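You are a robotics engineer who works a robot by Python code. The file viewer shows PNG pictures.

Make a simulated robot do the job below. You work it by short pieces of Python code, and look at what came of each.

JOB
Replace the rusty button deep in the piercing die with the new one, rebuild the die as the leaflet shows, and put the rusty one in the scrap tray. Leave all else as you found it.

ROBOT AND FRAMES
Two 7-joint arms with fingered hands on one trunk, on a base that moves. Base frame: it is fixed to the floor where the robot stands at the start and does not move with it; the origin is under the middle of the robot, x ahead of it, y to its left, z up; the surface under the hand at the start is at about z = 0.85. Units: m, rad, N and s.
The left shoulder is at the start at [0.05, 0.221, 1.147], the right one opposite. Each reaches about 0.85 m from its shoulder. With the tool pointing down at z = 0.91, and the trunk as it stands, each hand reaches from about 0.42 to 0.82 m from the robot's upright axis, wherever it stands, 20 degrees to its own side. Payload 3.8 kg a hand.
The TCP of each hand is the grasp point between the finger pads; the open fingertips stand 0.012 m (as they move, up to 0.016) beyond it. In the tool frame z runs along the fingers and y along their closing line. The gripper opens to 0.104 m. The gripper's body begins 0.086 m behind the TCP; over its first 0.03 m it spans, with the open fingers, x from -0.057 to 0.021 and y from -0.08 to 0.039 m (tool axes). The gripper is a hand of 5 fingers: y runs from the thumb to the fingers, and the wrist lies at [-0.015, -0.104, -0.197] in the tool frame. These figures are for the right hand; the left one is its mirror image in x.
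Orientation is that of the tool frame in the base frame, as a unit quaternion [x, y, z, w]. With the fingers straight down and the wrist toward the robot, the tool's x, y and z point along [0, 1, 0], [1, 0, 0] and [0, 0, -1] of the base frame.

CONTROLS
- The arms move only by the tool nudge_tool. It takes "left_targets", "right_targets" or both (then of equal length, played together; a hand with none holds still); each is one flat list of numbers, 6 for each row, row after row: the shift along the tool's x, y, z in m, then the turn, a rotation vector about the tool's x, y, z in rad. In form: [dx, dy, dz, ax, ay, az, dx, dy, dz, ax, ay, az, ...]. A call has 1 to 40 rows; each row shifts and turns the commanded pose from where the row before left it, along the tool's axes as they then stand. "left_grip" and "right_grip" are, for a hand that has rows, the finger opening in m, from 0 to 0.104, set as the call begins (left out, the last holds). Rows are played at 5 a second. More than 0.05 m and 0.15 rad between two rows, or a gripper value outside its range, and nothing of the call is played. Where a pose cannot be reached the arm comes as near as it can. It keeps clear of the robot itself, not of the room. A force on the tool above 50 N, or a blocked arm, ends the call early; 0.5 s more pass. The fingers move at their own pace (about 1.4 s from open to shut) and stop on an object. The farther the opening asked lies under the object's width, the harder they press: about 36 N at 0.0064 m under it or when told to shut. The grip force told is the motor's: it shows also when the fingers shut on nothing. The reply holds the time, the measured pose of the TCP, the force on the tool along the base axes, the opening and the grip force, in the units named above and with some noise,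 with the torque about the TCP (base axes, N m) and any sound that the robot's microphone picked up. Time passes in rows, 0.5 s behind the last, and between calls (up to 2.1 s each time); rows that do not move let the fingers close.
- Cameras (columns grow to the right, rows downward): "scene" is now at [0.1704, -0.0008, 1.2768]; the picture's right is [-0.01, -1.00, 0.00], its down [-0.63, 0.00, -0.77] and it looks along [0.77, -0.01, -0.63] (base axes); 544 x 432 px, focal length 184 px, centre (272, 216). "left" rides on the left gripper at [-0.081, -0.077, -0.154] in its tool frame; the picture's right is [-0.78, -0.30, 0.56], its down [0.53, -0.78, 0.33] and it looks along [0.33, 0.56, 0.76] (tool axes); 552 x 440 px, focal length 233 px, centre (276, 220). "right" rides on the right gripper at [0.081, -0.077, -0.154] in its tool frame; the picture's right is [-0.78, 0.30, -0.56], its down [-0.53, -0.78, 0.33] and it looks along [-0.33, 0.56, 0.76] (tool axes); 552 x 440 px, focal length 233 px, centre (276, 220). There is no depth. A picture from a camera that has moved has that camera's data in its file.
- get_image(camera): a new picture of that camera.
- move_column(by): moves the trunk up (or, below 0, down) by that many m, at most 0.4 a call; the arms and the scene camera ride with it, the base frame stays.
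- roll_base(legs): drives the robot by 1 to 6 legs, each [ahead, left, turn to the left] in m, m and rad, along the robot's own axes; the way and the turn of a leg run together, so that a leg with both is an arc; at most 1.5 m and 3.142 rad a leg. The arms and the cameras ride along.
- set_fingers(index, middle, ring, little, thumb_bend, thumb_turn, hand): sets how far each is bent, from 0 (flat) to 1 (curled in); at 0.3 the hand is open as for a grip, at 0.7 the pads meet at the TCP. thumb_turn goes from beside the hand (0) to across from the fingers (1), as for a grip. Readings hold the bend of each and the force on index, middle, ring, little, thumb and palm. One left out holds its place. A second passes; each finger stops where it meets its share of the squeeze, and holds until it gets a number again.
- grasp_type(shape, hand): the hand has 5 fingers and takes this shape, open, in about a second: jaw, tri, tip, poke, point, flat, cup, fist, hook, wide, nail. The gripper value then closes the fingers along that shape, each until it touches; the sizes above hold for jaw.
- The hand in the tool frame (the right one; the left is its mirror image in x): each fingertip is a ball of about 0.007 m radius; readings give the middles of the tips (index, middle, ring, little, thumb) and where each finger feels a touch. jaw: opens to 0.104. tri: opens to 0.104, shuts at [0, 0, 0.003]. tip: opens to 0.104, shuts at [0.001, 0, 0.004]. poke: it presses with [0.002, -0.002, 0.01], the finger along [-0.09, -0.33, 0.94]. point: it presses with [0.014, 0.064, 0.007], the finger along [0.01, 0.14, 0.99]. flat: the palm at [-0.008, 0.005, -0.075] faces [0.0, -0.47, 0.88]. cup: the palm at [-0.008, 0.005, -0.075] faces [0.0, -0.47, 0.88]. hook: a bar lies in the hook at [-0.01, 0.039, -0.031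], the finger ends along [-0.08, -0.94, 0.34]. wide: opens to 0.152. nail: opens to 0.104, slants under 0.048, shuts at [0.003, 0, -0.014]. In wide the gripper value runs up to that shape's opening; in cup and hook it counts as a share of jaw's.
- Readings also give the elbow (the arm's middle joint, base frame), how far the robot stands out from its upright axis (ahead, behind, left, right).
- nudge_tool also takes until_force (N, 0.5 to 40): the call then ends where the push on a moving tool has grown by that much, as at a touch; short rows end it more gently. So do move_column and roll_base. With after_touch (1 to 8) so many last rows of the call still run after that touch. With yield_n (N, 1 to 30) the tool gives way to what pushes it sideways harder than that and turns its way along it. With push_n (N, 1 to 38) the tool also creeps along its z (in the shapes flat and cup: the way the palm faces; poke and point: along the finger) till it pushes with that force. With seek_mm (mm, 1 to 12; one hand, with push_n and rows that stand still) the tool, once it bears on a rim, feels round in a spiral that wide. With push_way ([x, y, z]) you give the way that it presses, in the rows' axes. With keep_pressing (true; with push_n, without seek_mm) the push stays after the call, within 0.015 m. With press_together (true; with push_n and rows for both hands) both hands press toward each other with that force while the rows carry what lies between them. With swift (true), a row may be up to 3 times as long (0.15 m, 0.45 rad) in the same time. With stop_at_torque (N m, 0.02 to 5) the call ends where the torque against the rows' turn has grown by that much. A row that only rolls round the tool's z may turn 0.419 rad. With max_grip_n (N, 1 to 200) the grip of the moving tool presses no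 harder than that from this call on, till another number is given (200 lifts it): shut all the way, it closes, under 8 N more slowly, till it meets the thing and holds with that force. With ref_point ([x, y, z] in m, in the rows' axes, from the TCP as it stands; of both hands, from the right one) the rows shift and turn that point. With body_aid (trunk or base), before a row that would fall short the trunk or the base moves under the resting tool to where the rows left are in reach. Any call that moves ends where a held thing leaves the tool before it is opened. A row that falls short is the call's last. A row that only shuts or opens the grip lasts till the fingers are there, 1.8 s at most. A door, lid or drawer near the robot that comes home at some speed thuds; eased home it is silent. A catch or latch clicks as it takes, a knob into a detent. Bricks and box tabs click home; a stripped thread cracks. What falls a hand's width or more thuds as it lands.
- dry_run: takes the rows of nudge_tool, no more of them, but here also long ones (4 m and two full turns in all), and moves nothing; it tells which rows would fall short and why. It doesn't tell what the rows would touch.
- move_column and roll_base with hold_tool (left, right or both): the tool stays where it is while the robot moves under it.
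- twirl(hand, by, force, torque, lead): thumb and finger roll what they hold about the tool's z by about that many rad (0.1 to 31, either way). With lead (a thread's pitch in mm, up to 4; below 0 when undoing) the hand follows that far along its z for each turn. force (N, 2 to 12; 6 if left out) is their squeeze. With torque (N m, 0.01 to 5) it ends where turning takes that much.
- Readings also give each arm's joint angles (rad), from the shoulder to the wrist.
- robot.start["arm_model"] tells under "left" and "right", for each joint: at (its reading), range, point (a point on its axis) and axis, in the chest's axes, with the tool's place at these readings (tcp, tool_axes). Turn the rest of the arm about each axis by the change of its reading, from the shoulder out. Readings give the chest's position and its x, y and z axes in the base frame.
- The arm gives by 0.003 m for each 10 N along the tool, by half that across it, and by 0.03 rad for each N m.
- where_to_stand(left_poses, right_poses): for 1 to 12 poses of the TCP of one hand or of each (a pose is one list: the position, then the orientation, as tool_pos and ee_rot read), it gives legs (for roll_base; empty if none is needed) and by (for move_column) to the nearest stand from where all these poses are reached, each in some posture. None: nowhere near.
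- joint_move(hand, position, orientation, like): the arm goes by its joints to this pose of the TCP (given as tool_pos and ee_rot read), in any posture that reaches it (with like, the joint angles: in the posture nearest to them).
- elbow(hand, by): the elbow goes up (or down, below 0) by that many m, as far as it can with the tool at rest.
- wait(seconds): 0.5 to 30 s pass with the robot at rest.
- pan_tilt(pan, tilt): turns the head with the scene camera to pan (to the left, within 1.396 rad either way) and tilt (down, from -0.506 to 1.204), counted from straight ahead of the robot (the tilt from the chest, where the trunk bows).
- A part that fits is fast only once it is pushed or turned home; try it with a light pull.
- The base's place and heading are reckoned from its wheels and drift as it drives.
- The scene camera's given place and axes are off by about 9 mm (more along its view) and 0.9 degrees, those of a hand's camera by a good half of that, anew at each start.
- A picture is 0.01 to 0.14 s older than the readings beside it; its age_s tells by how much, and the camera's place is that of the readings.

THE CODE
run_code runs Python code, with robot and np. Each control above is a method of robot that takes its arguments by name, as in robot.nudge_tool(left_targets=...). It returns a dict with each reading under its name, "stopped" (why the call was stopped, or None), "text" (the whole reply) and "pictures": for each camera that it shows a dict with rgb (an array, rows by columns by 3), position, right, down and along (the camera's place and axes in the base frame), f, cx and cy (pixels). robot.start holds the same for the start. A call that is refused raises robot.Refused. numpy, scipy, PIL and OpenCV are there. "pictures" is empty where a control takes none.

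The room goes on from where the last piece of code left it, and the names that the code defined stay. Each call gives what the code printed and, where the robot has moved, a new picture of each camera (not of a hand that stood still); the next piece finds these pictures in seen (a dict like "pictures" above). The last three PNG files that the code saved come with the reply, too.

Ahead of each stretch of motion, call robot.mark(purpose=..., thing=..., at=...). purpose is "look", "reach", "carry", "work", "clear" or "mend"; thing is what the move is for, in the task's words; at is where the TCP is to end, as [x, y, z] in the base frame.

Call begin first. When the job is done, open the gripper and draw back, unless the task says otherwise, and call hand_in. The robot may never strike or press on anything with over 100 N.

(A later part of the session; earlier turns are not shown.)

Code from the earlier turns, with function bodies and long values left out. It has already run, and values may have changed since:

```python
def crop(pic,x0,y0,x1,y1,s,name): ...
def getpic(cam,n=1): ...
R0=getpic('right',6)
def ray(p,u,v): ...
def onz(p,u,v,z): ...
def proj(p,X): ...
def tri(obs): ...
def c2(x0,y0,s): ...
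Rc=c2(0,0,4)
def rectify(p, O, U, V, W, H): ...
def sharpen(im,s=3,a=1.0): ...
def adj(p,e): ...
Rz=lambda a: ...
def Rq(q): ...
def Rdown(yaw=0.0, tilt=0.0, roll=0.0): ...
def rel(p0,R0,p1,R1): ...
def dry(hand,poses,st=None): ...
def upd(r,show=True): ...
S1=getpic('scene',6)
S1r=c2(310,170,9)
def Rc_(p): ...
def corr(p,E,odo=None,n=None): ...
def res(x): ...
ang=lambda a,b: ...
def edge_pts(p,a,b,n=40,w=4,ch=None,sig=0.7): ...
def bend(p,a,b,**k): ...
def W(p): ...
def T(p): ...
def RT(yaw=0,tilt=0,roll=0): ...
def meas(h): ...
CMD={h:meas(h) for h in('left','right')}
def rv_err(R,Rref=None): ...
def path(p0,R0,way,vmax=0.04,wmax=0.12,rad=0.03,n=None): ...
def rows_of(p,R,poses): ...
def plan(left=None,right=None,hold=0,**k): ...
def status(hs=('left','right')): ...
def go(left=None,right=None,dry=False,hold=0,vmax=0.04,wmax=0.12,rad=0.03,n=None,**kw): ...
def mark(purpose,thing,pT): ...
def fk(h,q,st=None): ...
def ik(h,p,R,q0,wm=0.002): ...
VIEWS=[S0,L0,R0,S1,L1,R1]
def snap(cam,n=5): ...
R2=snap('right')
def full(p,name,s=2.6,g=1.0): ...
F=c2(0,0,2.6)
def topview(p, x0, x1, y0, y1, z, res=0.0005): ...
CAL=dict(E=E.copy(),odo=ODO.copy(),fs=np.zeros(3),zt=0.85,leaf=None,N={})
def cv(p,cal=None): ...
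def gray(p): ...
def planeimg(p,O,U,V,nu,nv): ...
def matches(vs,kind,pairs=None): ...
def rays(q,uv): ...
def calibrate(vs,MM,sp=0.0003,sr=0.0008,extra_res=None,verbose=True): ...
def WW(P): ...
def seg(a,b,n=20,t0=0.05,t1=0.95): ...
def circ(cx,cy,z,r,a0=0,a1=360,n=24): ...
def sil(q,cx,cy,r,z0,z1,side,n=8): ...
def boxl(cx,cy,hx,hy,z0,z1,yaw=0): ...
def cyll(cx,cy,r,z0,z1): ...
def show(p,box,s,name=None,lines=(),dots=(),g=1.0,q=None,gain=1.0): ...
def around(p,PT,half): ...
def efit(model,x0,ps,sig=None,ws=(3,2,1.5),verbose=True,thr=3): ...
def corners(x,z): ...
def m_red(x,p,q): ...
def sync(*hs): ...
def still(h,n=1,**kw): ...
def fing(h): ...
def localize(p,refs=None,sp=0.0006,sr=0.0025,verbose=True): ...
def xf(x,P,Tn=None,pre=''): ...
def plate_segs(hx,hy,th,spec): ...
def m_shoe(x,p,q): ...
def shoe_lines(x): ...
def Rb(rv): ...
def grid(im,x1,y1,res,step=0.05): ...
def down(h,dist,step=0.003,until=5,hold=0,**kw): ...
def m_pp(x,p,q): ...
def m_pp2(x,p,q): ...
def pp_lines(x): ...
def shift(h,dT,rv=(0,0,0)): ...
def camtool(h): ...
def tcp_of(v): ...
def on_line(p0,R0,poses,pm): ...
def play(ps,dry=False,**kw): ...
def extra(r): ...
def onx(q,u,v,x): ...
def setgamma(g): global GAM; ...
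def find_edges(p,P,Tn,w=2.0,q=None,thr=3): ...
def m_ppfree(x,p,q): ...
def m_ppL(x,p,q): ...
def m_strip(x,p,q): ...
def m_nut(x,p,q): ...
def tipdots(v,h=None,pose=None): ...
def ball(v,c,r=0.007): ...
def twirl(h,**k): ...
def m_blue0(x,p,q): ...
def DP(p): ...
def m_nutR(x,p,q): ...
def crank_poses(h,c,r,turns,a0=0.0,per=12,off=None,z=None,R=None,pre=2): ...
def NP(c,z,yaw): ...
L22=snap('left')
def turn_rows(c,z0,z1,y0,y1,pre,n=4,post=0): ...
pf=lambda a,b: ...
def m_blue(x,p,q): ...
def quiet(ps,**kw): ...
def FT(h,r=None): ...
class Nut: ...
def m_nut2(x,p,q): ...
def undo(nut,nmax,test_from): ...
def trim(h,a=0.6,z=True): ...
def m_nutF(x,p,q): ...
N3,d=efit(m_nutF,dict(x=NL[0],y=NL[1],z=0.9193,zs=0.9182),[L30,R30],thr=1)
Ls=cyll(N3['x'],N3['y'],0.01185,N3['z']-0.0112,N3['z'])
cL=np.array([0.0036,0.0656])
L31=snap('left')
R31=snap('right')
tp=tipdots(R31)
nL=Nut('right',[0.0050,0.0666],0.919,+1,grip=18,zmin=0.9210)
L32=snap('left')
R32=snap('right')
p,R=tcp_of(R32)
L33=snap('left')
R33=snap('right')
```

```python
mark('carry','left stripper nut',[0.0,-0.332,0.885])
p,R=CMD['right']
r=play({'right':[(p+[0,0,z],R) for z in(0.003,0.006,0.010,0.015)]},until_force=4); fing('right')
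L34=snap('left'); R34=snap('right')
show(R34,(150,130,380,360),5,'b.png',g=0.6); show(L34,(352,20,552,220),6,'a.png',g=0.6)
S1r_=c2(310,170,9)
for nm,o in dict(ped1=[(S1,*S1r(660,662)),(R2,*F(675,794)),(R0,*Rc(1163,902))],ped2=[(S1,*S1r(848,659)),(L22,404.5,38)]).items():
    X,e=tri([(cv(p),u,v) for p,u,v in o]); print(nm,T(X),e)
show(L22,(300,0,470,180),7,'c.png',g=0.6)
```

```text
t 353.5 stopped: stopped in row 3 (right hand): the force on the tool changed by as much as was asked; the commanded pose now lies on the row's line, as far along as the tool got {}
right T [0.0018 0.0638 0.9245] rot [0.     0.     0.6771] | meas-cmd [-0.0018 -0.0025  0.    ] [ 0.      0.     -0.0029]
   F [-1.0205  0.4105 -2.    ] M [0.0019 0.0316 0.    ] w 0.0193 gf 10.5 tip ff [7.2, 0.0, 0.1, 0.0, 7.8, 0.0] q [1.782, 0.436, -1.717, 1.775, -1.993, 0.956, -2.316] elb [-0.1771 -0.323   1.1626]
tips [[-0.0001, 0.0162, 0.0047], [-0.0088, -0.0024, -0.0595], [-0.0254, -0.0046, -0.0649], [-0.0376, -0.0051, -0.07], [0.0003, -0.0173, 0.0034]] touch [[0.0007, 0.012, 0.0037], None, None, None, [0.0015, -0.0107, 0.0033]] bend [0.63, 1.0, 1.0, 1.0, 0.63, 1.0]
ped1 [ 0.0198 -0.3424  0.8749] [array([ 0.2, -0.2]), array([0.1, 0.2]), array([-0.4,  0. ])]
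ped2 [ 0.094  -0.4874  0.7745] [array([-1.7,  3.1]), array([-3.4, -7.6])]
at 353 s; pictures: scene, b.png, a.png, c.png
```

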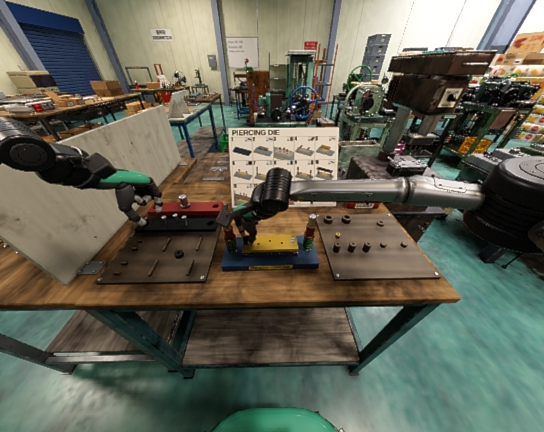

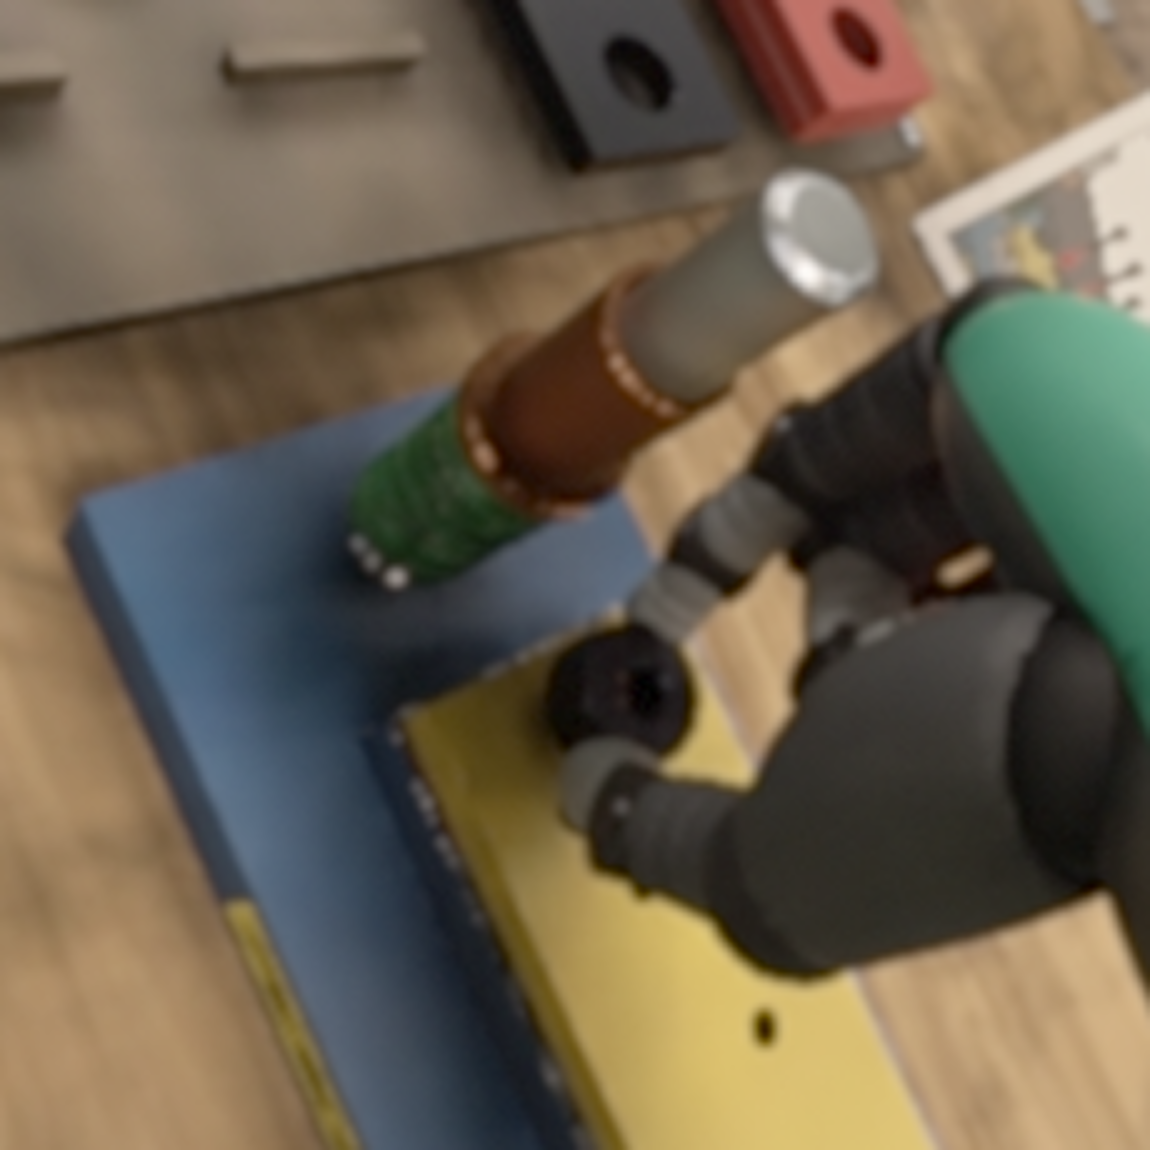

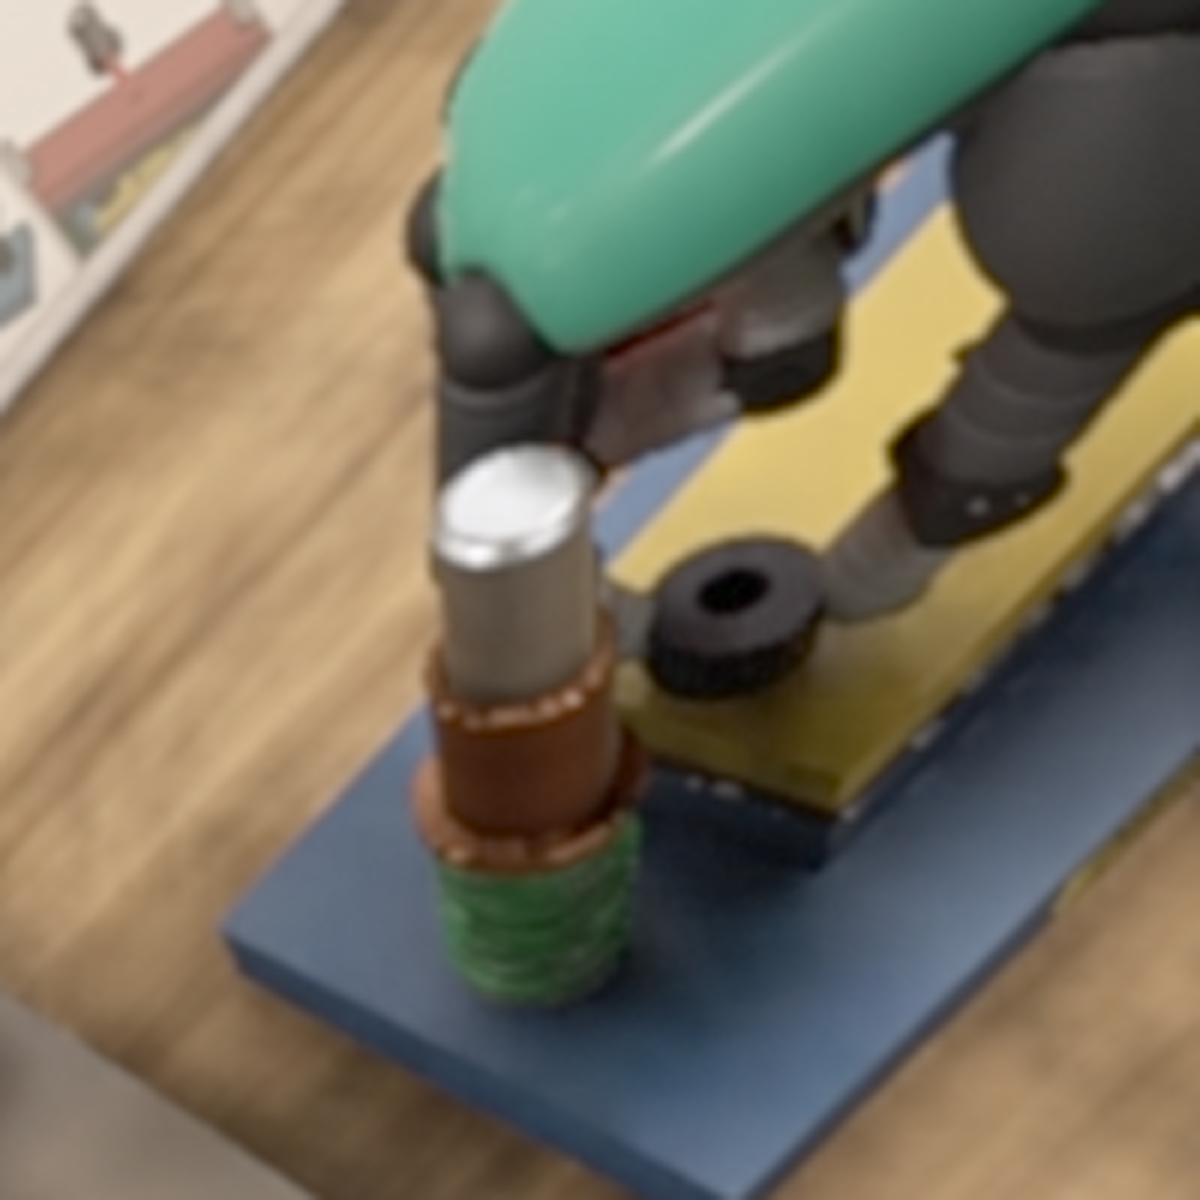

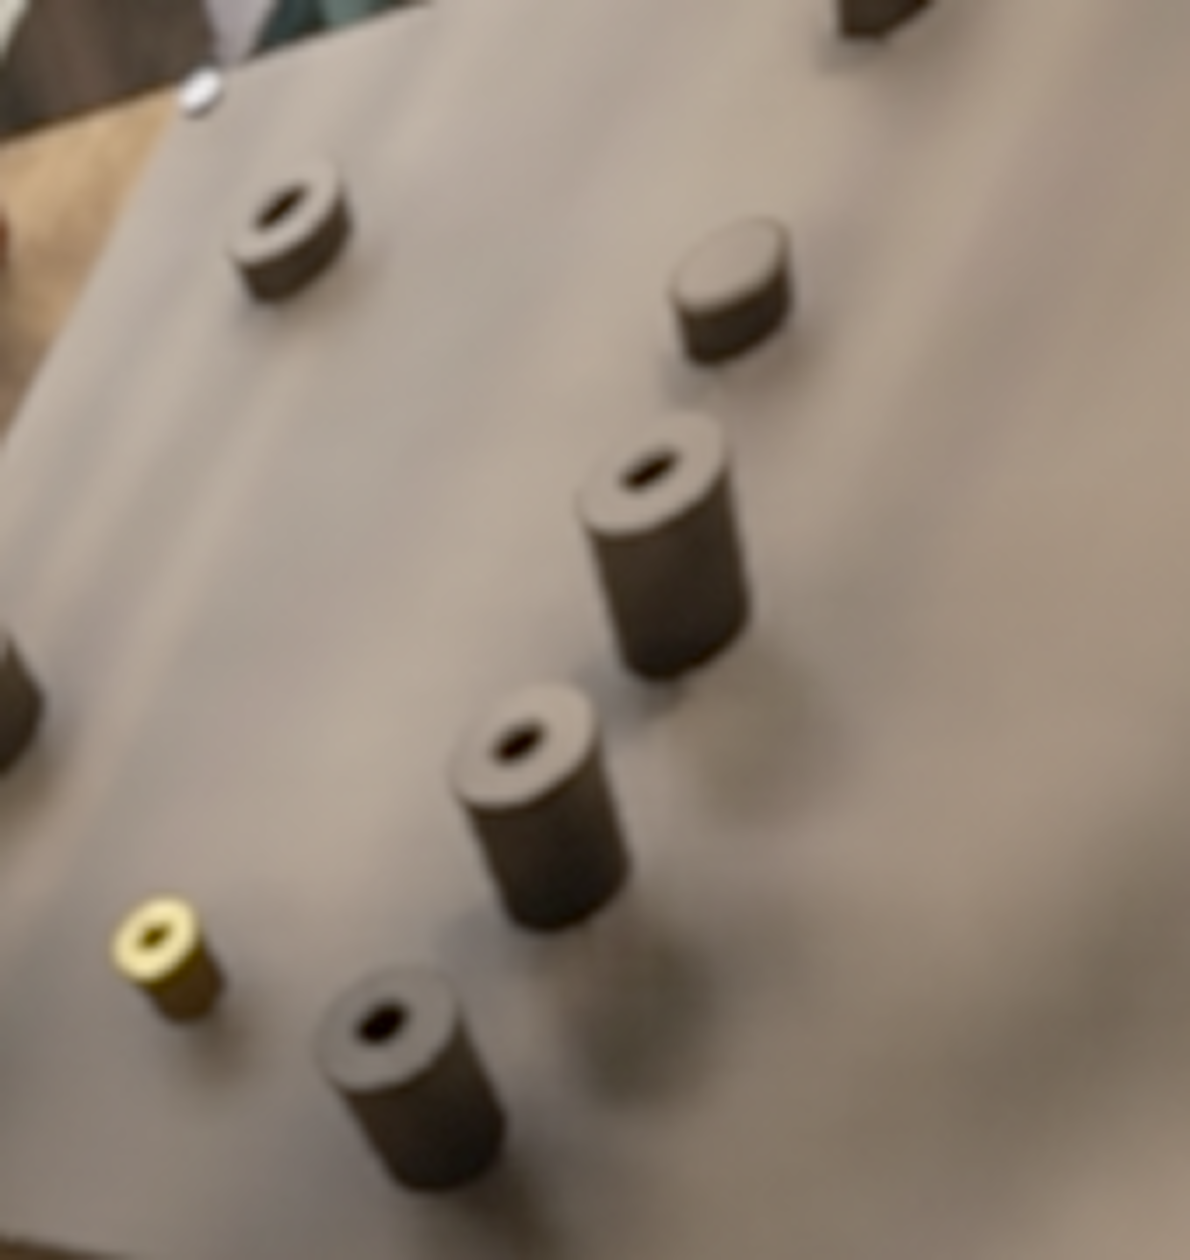

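```python
import inspect
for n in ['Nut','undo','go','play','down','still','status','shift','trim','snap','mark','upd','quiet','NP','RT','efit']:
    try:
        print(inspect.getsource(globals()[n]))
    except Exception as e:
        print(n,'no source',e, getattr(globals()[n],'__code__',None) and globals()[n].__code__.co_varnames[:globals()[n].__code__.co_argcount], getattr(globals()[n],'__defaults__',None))
print(vars(nL))
status(['left','right'])
```

```text
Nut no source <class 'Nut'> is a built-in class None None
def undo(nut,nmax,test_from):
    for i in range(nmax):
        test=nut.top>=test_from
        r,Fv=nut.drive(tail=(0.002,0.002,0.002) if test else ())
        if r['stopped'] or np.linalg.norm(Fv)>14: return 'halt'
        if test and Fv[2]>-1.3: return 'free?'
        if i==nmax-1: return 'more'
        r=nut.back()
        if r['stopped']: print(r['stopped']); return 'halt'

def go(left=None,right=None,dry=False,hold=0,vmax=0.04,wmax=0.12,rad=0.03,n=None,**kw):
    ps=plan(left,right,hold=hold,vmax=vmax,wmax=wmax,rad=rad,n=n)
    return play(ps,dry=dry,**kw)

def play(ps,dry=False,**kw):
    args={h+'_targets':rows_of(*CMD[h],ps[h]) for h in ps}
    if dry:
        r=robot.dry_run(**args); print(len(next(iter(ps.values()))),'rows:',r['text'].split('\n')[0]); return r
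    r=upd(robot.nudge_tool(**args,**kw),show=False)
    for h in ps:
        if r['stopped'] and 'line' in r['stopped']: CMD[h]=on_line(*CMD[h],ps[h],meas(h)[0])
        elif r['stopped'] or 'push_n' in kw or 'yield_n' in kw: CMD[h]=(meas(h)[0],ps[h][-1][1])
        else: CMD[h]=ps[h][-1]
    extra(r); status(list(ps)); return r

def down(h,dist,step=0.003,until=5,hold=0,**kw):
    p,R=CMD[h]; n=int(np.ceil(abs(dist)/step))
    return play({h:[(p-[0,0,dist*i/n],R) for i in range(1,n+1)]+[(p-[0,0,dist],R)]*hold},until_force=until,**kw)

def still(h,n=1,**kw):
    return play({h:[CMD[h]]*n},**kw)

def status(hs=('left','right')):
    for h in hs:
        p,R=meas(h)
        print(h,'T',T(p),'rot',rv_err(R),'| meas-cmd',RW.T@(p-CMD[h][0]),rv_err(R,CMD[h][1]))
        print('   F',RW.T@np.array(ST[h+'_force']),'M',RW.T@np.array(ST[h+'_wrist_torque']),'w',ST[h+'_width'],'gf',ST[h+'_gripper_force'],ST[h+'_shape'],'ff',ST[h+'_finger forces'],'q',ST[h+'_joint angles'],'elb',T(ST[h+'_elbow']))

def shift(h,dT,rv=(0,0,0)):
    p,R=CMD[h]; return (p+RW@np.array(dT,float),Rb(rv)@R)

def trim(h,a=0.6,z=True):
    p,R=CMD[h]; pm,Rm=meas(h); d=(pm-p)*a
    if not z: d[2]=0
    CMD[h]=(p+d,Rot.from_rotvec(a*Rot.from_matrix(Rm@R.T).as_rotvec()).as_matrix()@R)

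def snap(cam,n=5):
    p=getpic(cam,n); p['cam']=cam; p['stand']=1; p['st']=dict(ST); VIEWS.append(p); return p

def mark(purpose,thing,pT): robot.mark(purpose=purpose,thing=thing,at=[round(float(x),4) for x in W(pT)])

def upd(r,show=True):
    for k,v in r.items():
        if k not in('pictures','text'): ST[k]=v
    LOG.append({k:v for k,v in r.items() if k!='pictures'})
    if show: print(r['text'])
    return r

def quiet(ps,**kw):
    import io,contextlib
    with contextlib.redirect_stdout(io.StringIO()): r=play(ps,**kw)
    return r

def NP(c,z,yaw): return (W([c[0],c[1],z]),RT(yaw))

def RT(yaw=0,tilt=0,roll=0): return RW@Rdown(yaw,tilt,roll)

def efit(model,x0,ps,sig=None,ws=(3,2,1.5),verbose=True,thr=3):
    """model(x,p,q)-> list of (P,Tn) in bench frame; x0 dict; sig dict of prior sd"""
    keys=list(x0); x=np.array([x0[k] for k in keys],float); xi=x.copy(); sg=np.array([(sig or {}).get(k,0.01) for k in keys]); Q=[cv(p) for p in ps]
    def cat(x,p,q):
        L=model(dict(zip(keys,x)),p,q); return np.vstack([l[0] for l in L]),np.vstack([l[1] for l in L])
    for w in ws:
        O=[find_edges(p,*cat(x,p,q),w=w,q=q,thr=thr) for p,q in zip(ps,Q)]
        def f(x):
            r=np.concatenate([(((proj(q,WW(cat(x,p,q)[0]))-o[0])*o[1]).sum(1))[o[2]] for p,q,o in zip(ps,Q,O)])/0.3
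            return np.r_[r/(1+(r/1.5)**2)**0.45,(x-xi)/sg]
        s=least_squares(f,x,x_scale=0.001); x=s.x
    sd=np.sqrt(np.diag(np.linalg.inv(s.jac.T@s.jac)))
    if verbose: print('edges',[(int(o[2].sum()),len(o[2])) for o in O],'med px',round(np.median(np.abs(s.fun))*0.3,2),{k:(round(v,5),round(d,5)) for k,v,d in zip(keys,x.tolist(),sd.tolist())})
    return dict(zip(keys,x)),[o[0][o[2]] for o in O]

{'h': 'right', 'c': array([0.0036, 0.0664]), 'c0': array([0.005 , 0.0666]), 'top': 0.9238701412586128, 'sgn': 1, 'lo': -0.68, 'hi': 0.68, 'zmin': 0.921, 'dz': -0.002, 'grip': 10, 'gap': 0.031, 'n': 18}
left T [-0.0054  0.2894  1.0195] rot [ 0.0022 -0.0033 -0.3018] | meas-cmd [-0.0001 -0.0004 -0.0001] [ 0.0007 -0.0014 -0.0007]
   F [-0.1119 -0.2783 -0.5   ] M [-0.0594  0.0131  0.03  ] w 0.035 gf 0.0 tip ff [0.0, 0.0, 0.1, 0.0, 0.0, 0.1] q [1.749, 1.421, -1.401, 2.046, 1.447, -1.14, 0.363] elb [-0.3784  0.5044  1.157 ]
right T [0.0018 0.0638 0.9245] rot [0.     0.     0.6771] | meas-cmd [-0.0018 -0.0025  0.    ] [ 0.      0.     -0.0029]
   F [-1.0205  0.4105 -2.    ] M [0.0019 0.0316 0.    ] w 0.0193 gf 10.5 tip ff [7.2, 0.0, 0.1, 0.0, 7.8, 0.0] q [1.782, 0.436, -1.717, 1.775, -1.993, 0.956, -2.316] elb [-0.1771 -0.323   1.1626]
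at 353 s; pictures: none, as the robot has not moved
```

```python
mark('work','left knurled nut',[0.0036,0.0664,0.924])
nL.top=0.9236
r=nL.back(); print(r['stopped'])
for i in range(4):
    r,Fv=nL.drive(tail=(0.002,0.003,0.003))
    if r['stopped'] or np.linalg.norm(Fv)>14 or Fv[2]>-1.6: break
    if i<3: nL.back()
status(['right'])
vL=snap('left'); b=around(vL,[0.0036,0.0664,0.922],50); show(vL,b,8,'a.png')
```

```text
None
19 F [ 0.9  1.5 -5.5] Mz -0.06 c [0.0036 0.0664] z 0.9234 top 0.9239 ff 8.5 7.3 [0.0004, 0.0115, 0.0045] [-0.0002, -0.0111, 0.0035]  {}
20 F [ 0.6  1.2 -0.6] Mz 0.02 c [0.0035 0.0665] z 0.926 top 0.9241 ff 8.6 8.6 [0.0009, 0.0108, 0.0038] [-0.0005, -0.0117, 0.0025]  {}
right T [0.0028 0.0655 0.926 ] rot [-0.0017  0.0062  0.679 ] | meas-cmd [-0.0007 -0.0011  0.0009] [-0.0036  0.0052 -0.001 ]
   F [ 0.5779  1.1688 -0.6   ] M [0.0205 0.0241 0.02  ] w 0.0188 gf 9.4 tip ff [8.6, 0.1, 0.1, 0.0, 8.6, 0.1] q [1.799, 0.428, -1.731, 1.77, -1.976, 0.951, -2.316] elb [-0.172  -0.3185  1.1698]
at 364 s; pictures: scene, a.png
```

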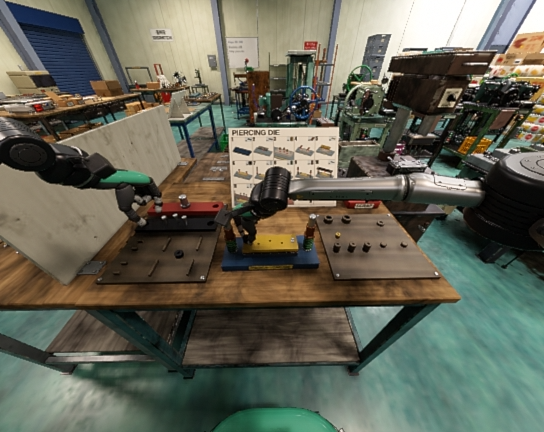

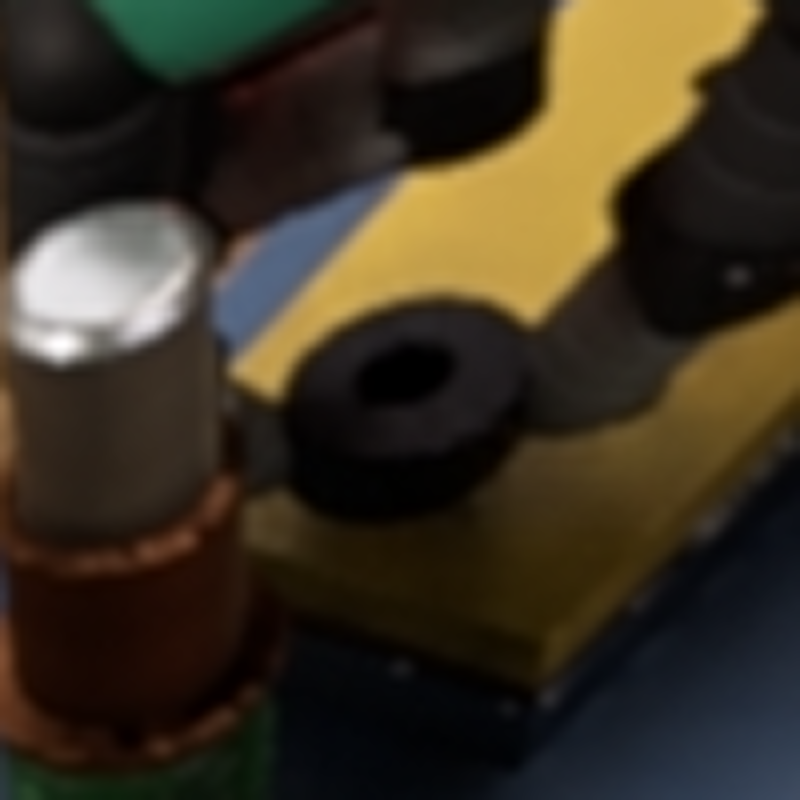

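```python
mark('carry','left knurled nut',[0.020,-0.342,0.888])
r=down('right',-0.014,step=0.0035,until=4)
fing('right')
vL=snap('left'); b=around(vL,[0.0036,0.0664,0.925],50); show(vL,b,8,'a.png')
vR=snap('right'); full(vR,'b.png')
```

```text
t 365.7 stopped: None {}
right T [0.003  0.0657 0.9402] rot [-0.0006  0.0045  0.679 ] | meas-cmd [-0.0005 -0.0008  0.0011] [-0.002  0.004 -0.001]
   F [0.1301 0.0555 0.3   ] M [0.0223 0.0018 0.04  ] w 0.0188 gf 9.7 tip ff [8.4, 0.0, 0.0, 0.0, 8.3, 0.0] q [1.82, 0.433, -1.712, 1.772, -1.944, 0.97, -2.332] elb [-0.1751 -0.3236  1.1752]
tips [[-0.0001, 0.0161, 0.0034], [-0.0076, -0.0026, -0.059], [-0.0255, -0.0039, -0.0661], [-0.037, -0.0059, -0.0711], [0.0012, -0.0173, 0.0032]] touch [[0.0011, 0.011, 0.0037], None, None, None, [0.0009, -0.0128, 0.0028]] bend [0.63, 1.0, 1.0, 1.0, 0.62, 1.0]
at 366 s; pictures: scene, right, a.png, b.png
```

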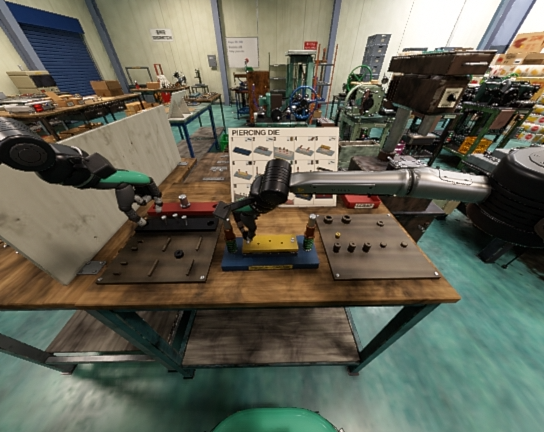

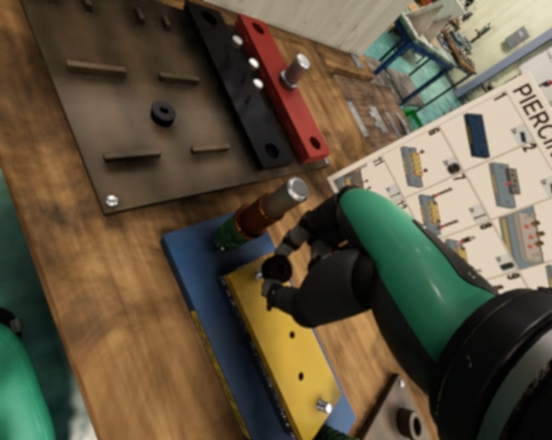

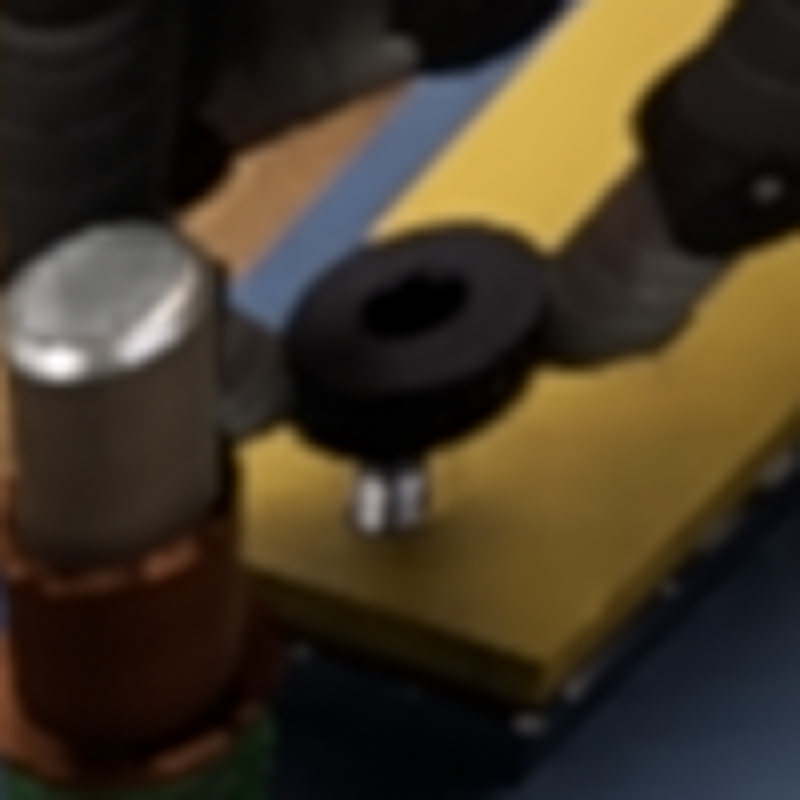

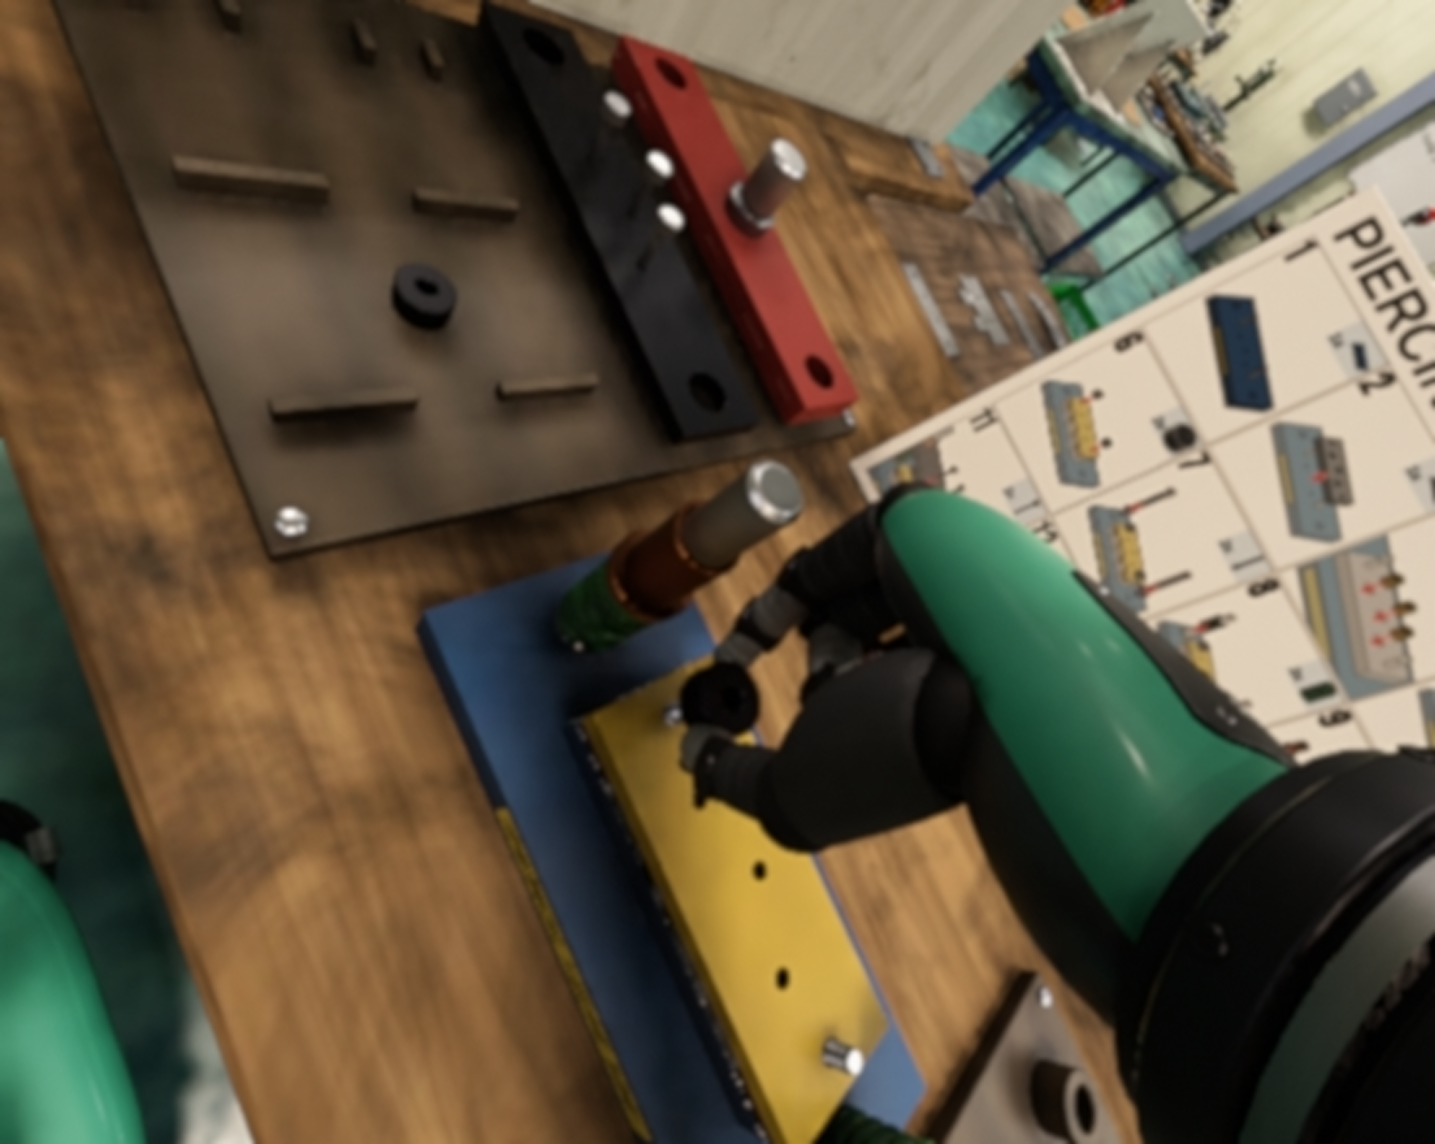

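```python
localize(vL); localize(vR)
L30,R30=vL,vR
cx,cy,yw=0.0045,0.0018,0.0175
lines=boxl(cx,cy,0.027,0.0785,0.897,0.907,yw)
show(vR,(200,240,380,440),6,'a.png',g=0.6)
print(around(vL,[0,0,0.9],90))
show(vL,around(vL,[0,0.02,0.9],90),6,'b.png',g=0.6)
show(vR,(200,240,380,440),6,'c.png',g=0.6,lines=lines)
print(len(VIEWS),[(i,v['cam'],T(tcp_of(v)[0]).round(3).tolist() if v['cam']!='scene' else None) for i,v in enumerate(VIEWS)][-40:])
```

```text
loc left 317 481 dpos [-0.0001 -0.0019 -0.0004] drot [-0.0009  0.0003  0.    ] rms 0.48
loc right 125 374 dpos [ 0.0008 -0.0019 -0.0001] drot [ 0.0001 -0.0002  0.    ] rms 0.6
(372, 0, 552, 180)
75 [(35, 'right', [-0.007, -0.279, 1.021]), (36, 'scene', None), (37, 'left', [0.0, -0.063, 0.931]), (38, 'right', [-0.007, -0.279, 1.021]), (39, 'left', [0.0, -0.064, 0.919]), (40, 'right', [-0.007, -0.28, 1.021]), (41, 'left', [0.006, -0.061, 0.924]), (42, 'right', [-0.007, -0.279, 1.021]), (43, 'scene', None), (44, 'left', [0.005, -0.064, 0.923]), (45, 'right', [-0.007, -0.28, 1.022]), (46, 'left', [-0.015, -0.062, 0.93]), (47, 'right', [-0.008, -0.279, 1.023]), (48, 'left', [0.005, -0.064, 0.919]), (49, 'right', [-0.007, -0.279, 1.022]), (50, 'left', [0.005, -0.065, 0.92]), (51, 'right', [-0.005, -0.28, 1.021]), (52, 'left', [0.006, -0.061, 0.922]), (53, 'right', [-0.007, -0.28, 1.022]), (54, 'left', [0.005, -0.061, 0.927]), (55, 'right', [-0.007, -0.279, 1.022]), (56, 'left', [0.005, -0.061, 0.943]), (57, 'right', [-0.007, -0.279, 1.022]), (58, 'left', [-0.004, 0.269, 0.889]), (59, 'left', [-0.003, 0.269, 0.876]), (60, 'right', [-0.007, -0.279, 1.021]), (61, 'left', [-0.003, 0.269, 0.876]), (62, 'left', [-0.006, 0.289, 1.019]), (63, 'right', [0.002, 0.064, 1.03]), (64, 'left', [-0.005, 0.289, 1.019]), (65, 'right', [0.001, 0.065,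 0.923]), (66, 'left', [-0.006, 0.289, 1.019]), (67, 'right', [0.002, 0.064, 0.922]), (68, 'left', [-0.005, 0.289, 1.019]), (69, 'right', [0.002, 0.063, 0.924]), (70, 'left', [-0.005, 0.291, 1.02]), (71, 'right', [0.001, 0.067, 0.926]), (72, 'left', [-0.005, 0.291, 1.02]), (73, 'left', [-0.005, 0.289, 1.019]), (74, 'right', [0.002, 0.064, 0.941])]
at 366 s; pictures: a.png, b.png, c.png
```

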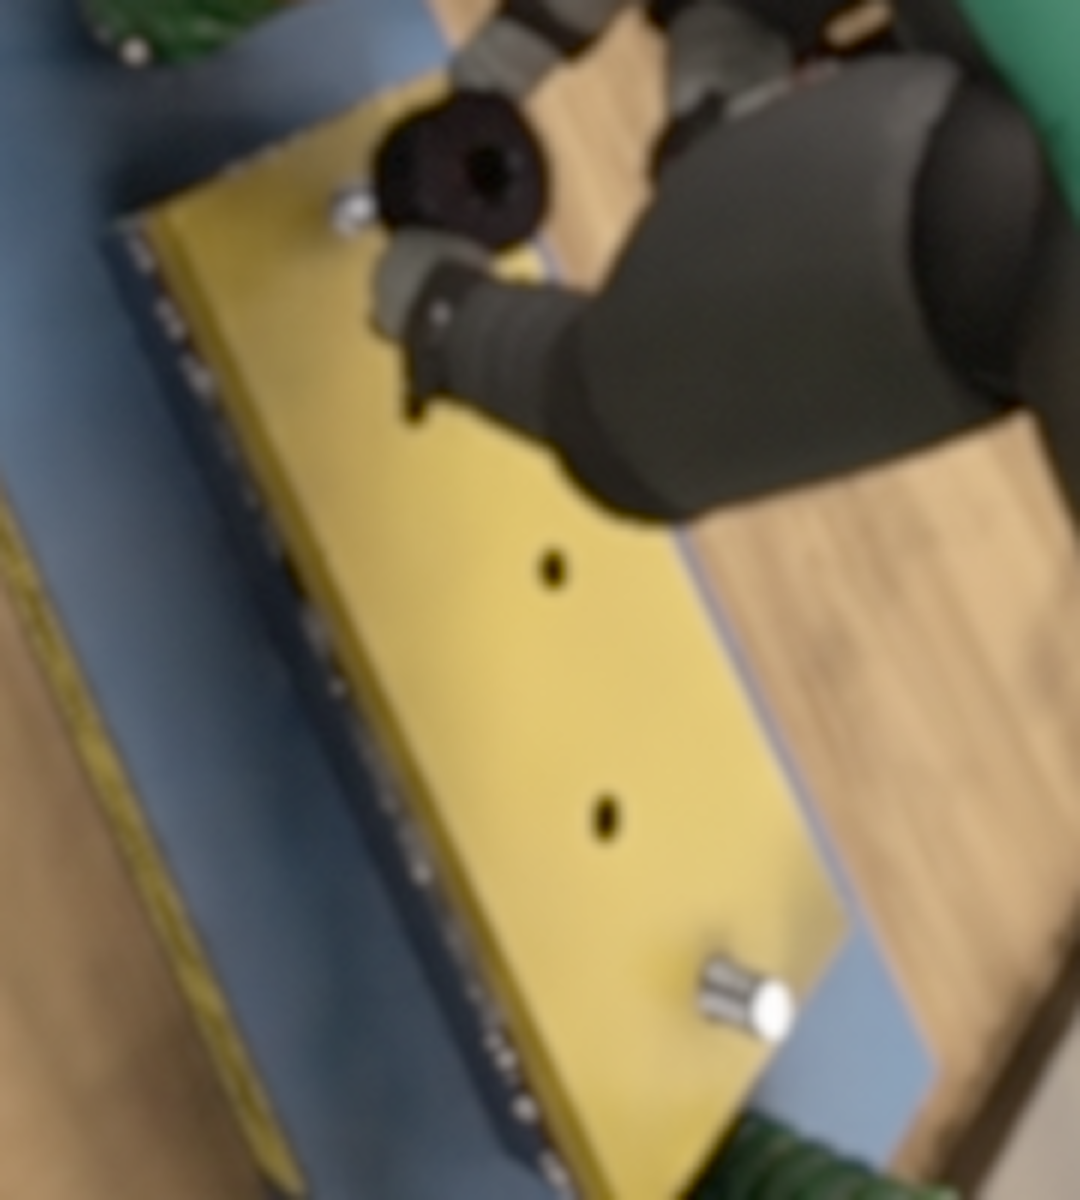

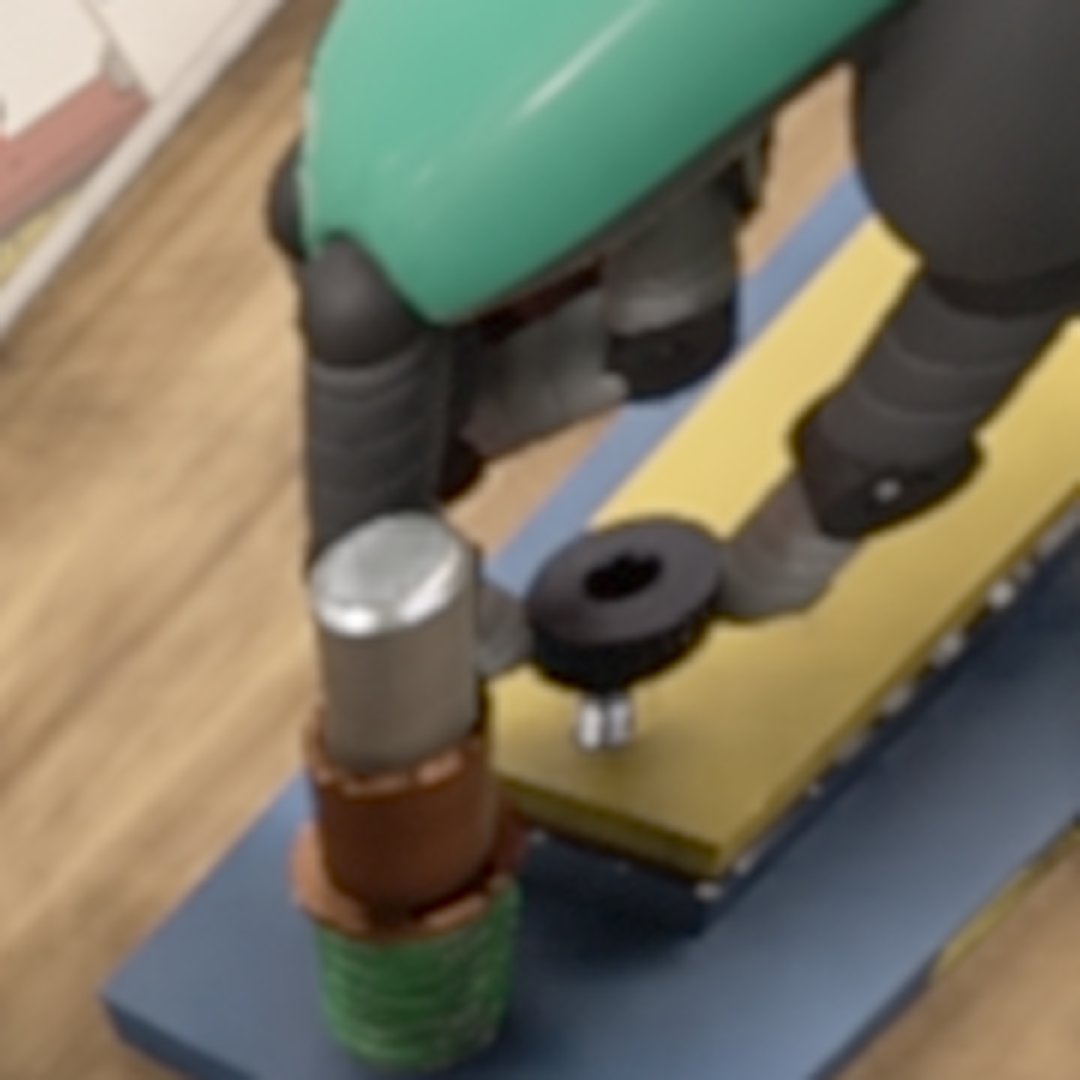

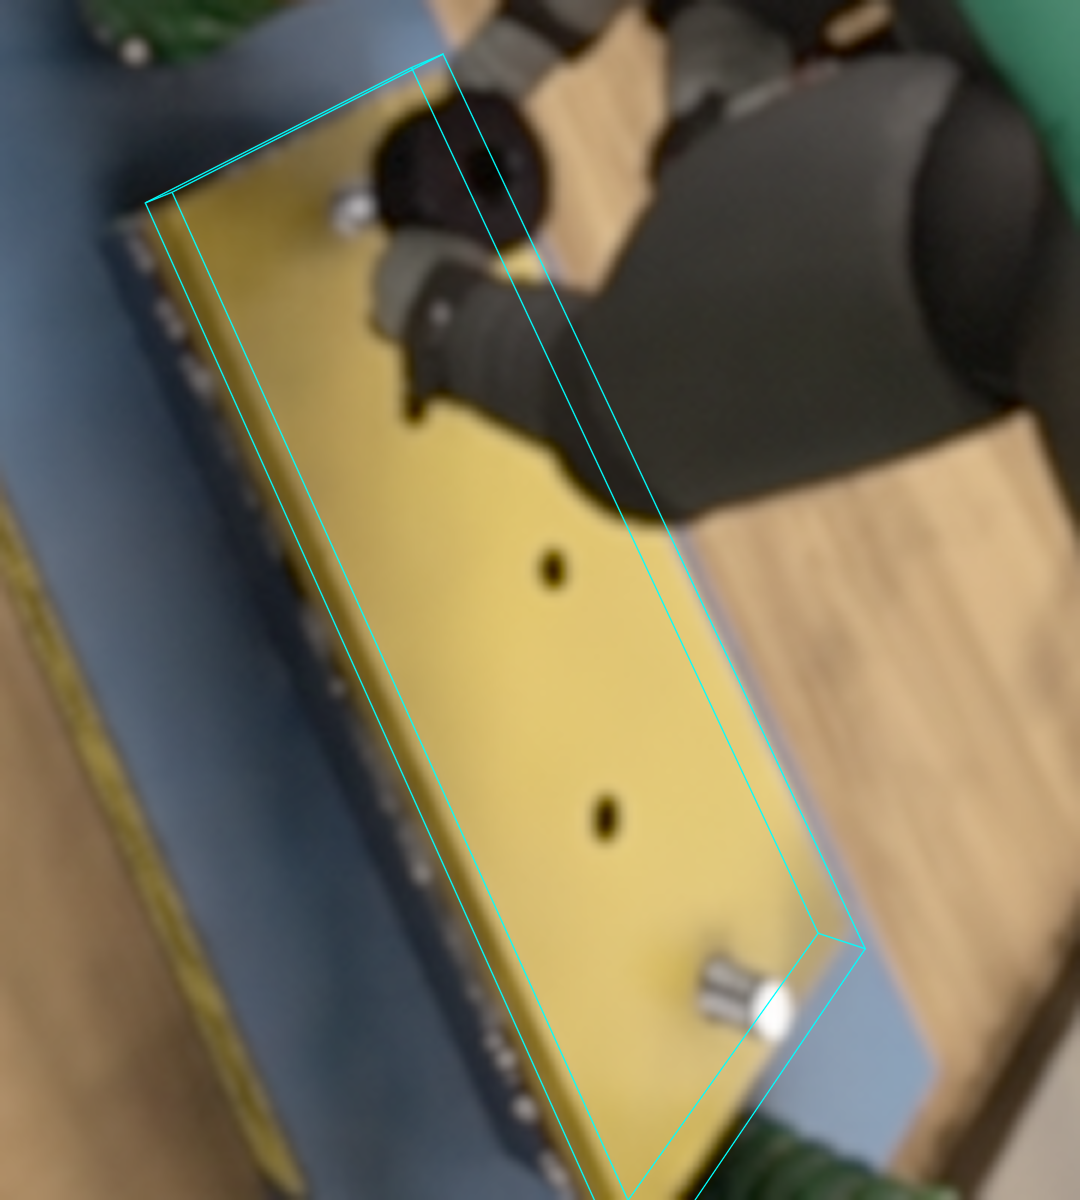

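```python
Rp=VIEWS[60]; R63=VIEWS[63]
for v in (Rp,R63):
    if id(v) not in CAL['N']: localize(v)
def m_str(x,p,q):
    FL,FR,BR,BL=corners(x,x['z']); fl,fr,br,bl=corners(x,x['z']-x['th'])
    if p is R30: return [seg(fl,fr,25,.03,.9),seg(FL,FR,20,.05,.9),seg(BL,FL,8,.3,.95),seg(BR,BL,12,.03,.4),seg(FR,BR,8,.62,.97)]
    if p is L30: return [seg(fl,fr,20,.02,.55),seg(fl,bl,8,.03,.65),seg(FL,BL,8,.03,.65),seg(BL,BR,12,.24,.6)]
    if p is Rp: return [seg(BR,BL,20,.05,.95),seg(FR,BR,6,.05,.4),seg(fr,br,6,.05,.4),seg(fl,fr,15,.1,.95)]
x0=dict(cx=0.0040,cy=0.0018,yaw=0.0175,hx=0.0265,hy=0.0755,z=0.907,th=0.008)
STR,pts=efit(m_str,x0,[R30,L30,Rp],sig=dict(yaw=0.02))
def str_lines(x): return boxl(x['cx'],x['cy'],x['hx'],x['hy'],x['z']-x['th'],x['z'],x['yaw'])
show(R30,(200,240,380,440),5,'a.png',g=0.6,lines=str_lines(STR),dots=pts[0])
show(L30,(372,0,552,180),5,'b.png',g=0.6,lines=str_lines(STR),dots=pts[1])
show(Rp,(0,40,160,200),6,'c.png',g=0.6,lines=str_lines(STR),dots=pts[2])
```

```text
edges [(70, 73), (43, 48), (40, 47)] med px 0.05 {'cx': (0.00506, 7e-05), 'cy': (0.00151, 6e-05), 'yaw': (0.01885, 0.00074), 'hx': (0.02814, 4e-05), 'hy': (0.0766, 7e-05), 'z': (0.90477, 0.00012), 'th': (-2e-05, 0.00014)}
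at 366 s; pictures: a.png, b.png, c.png
```

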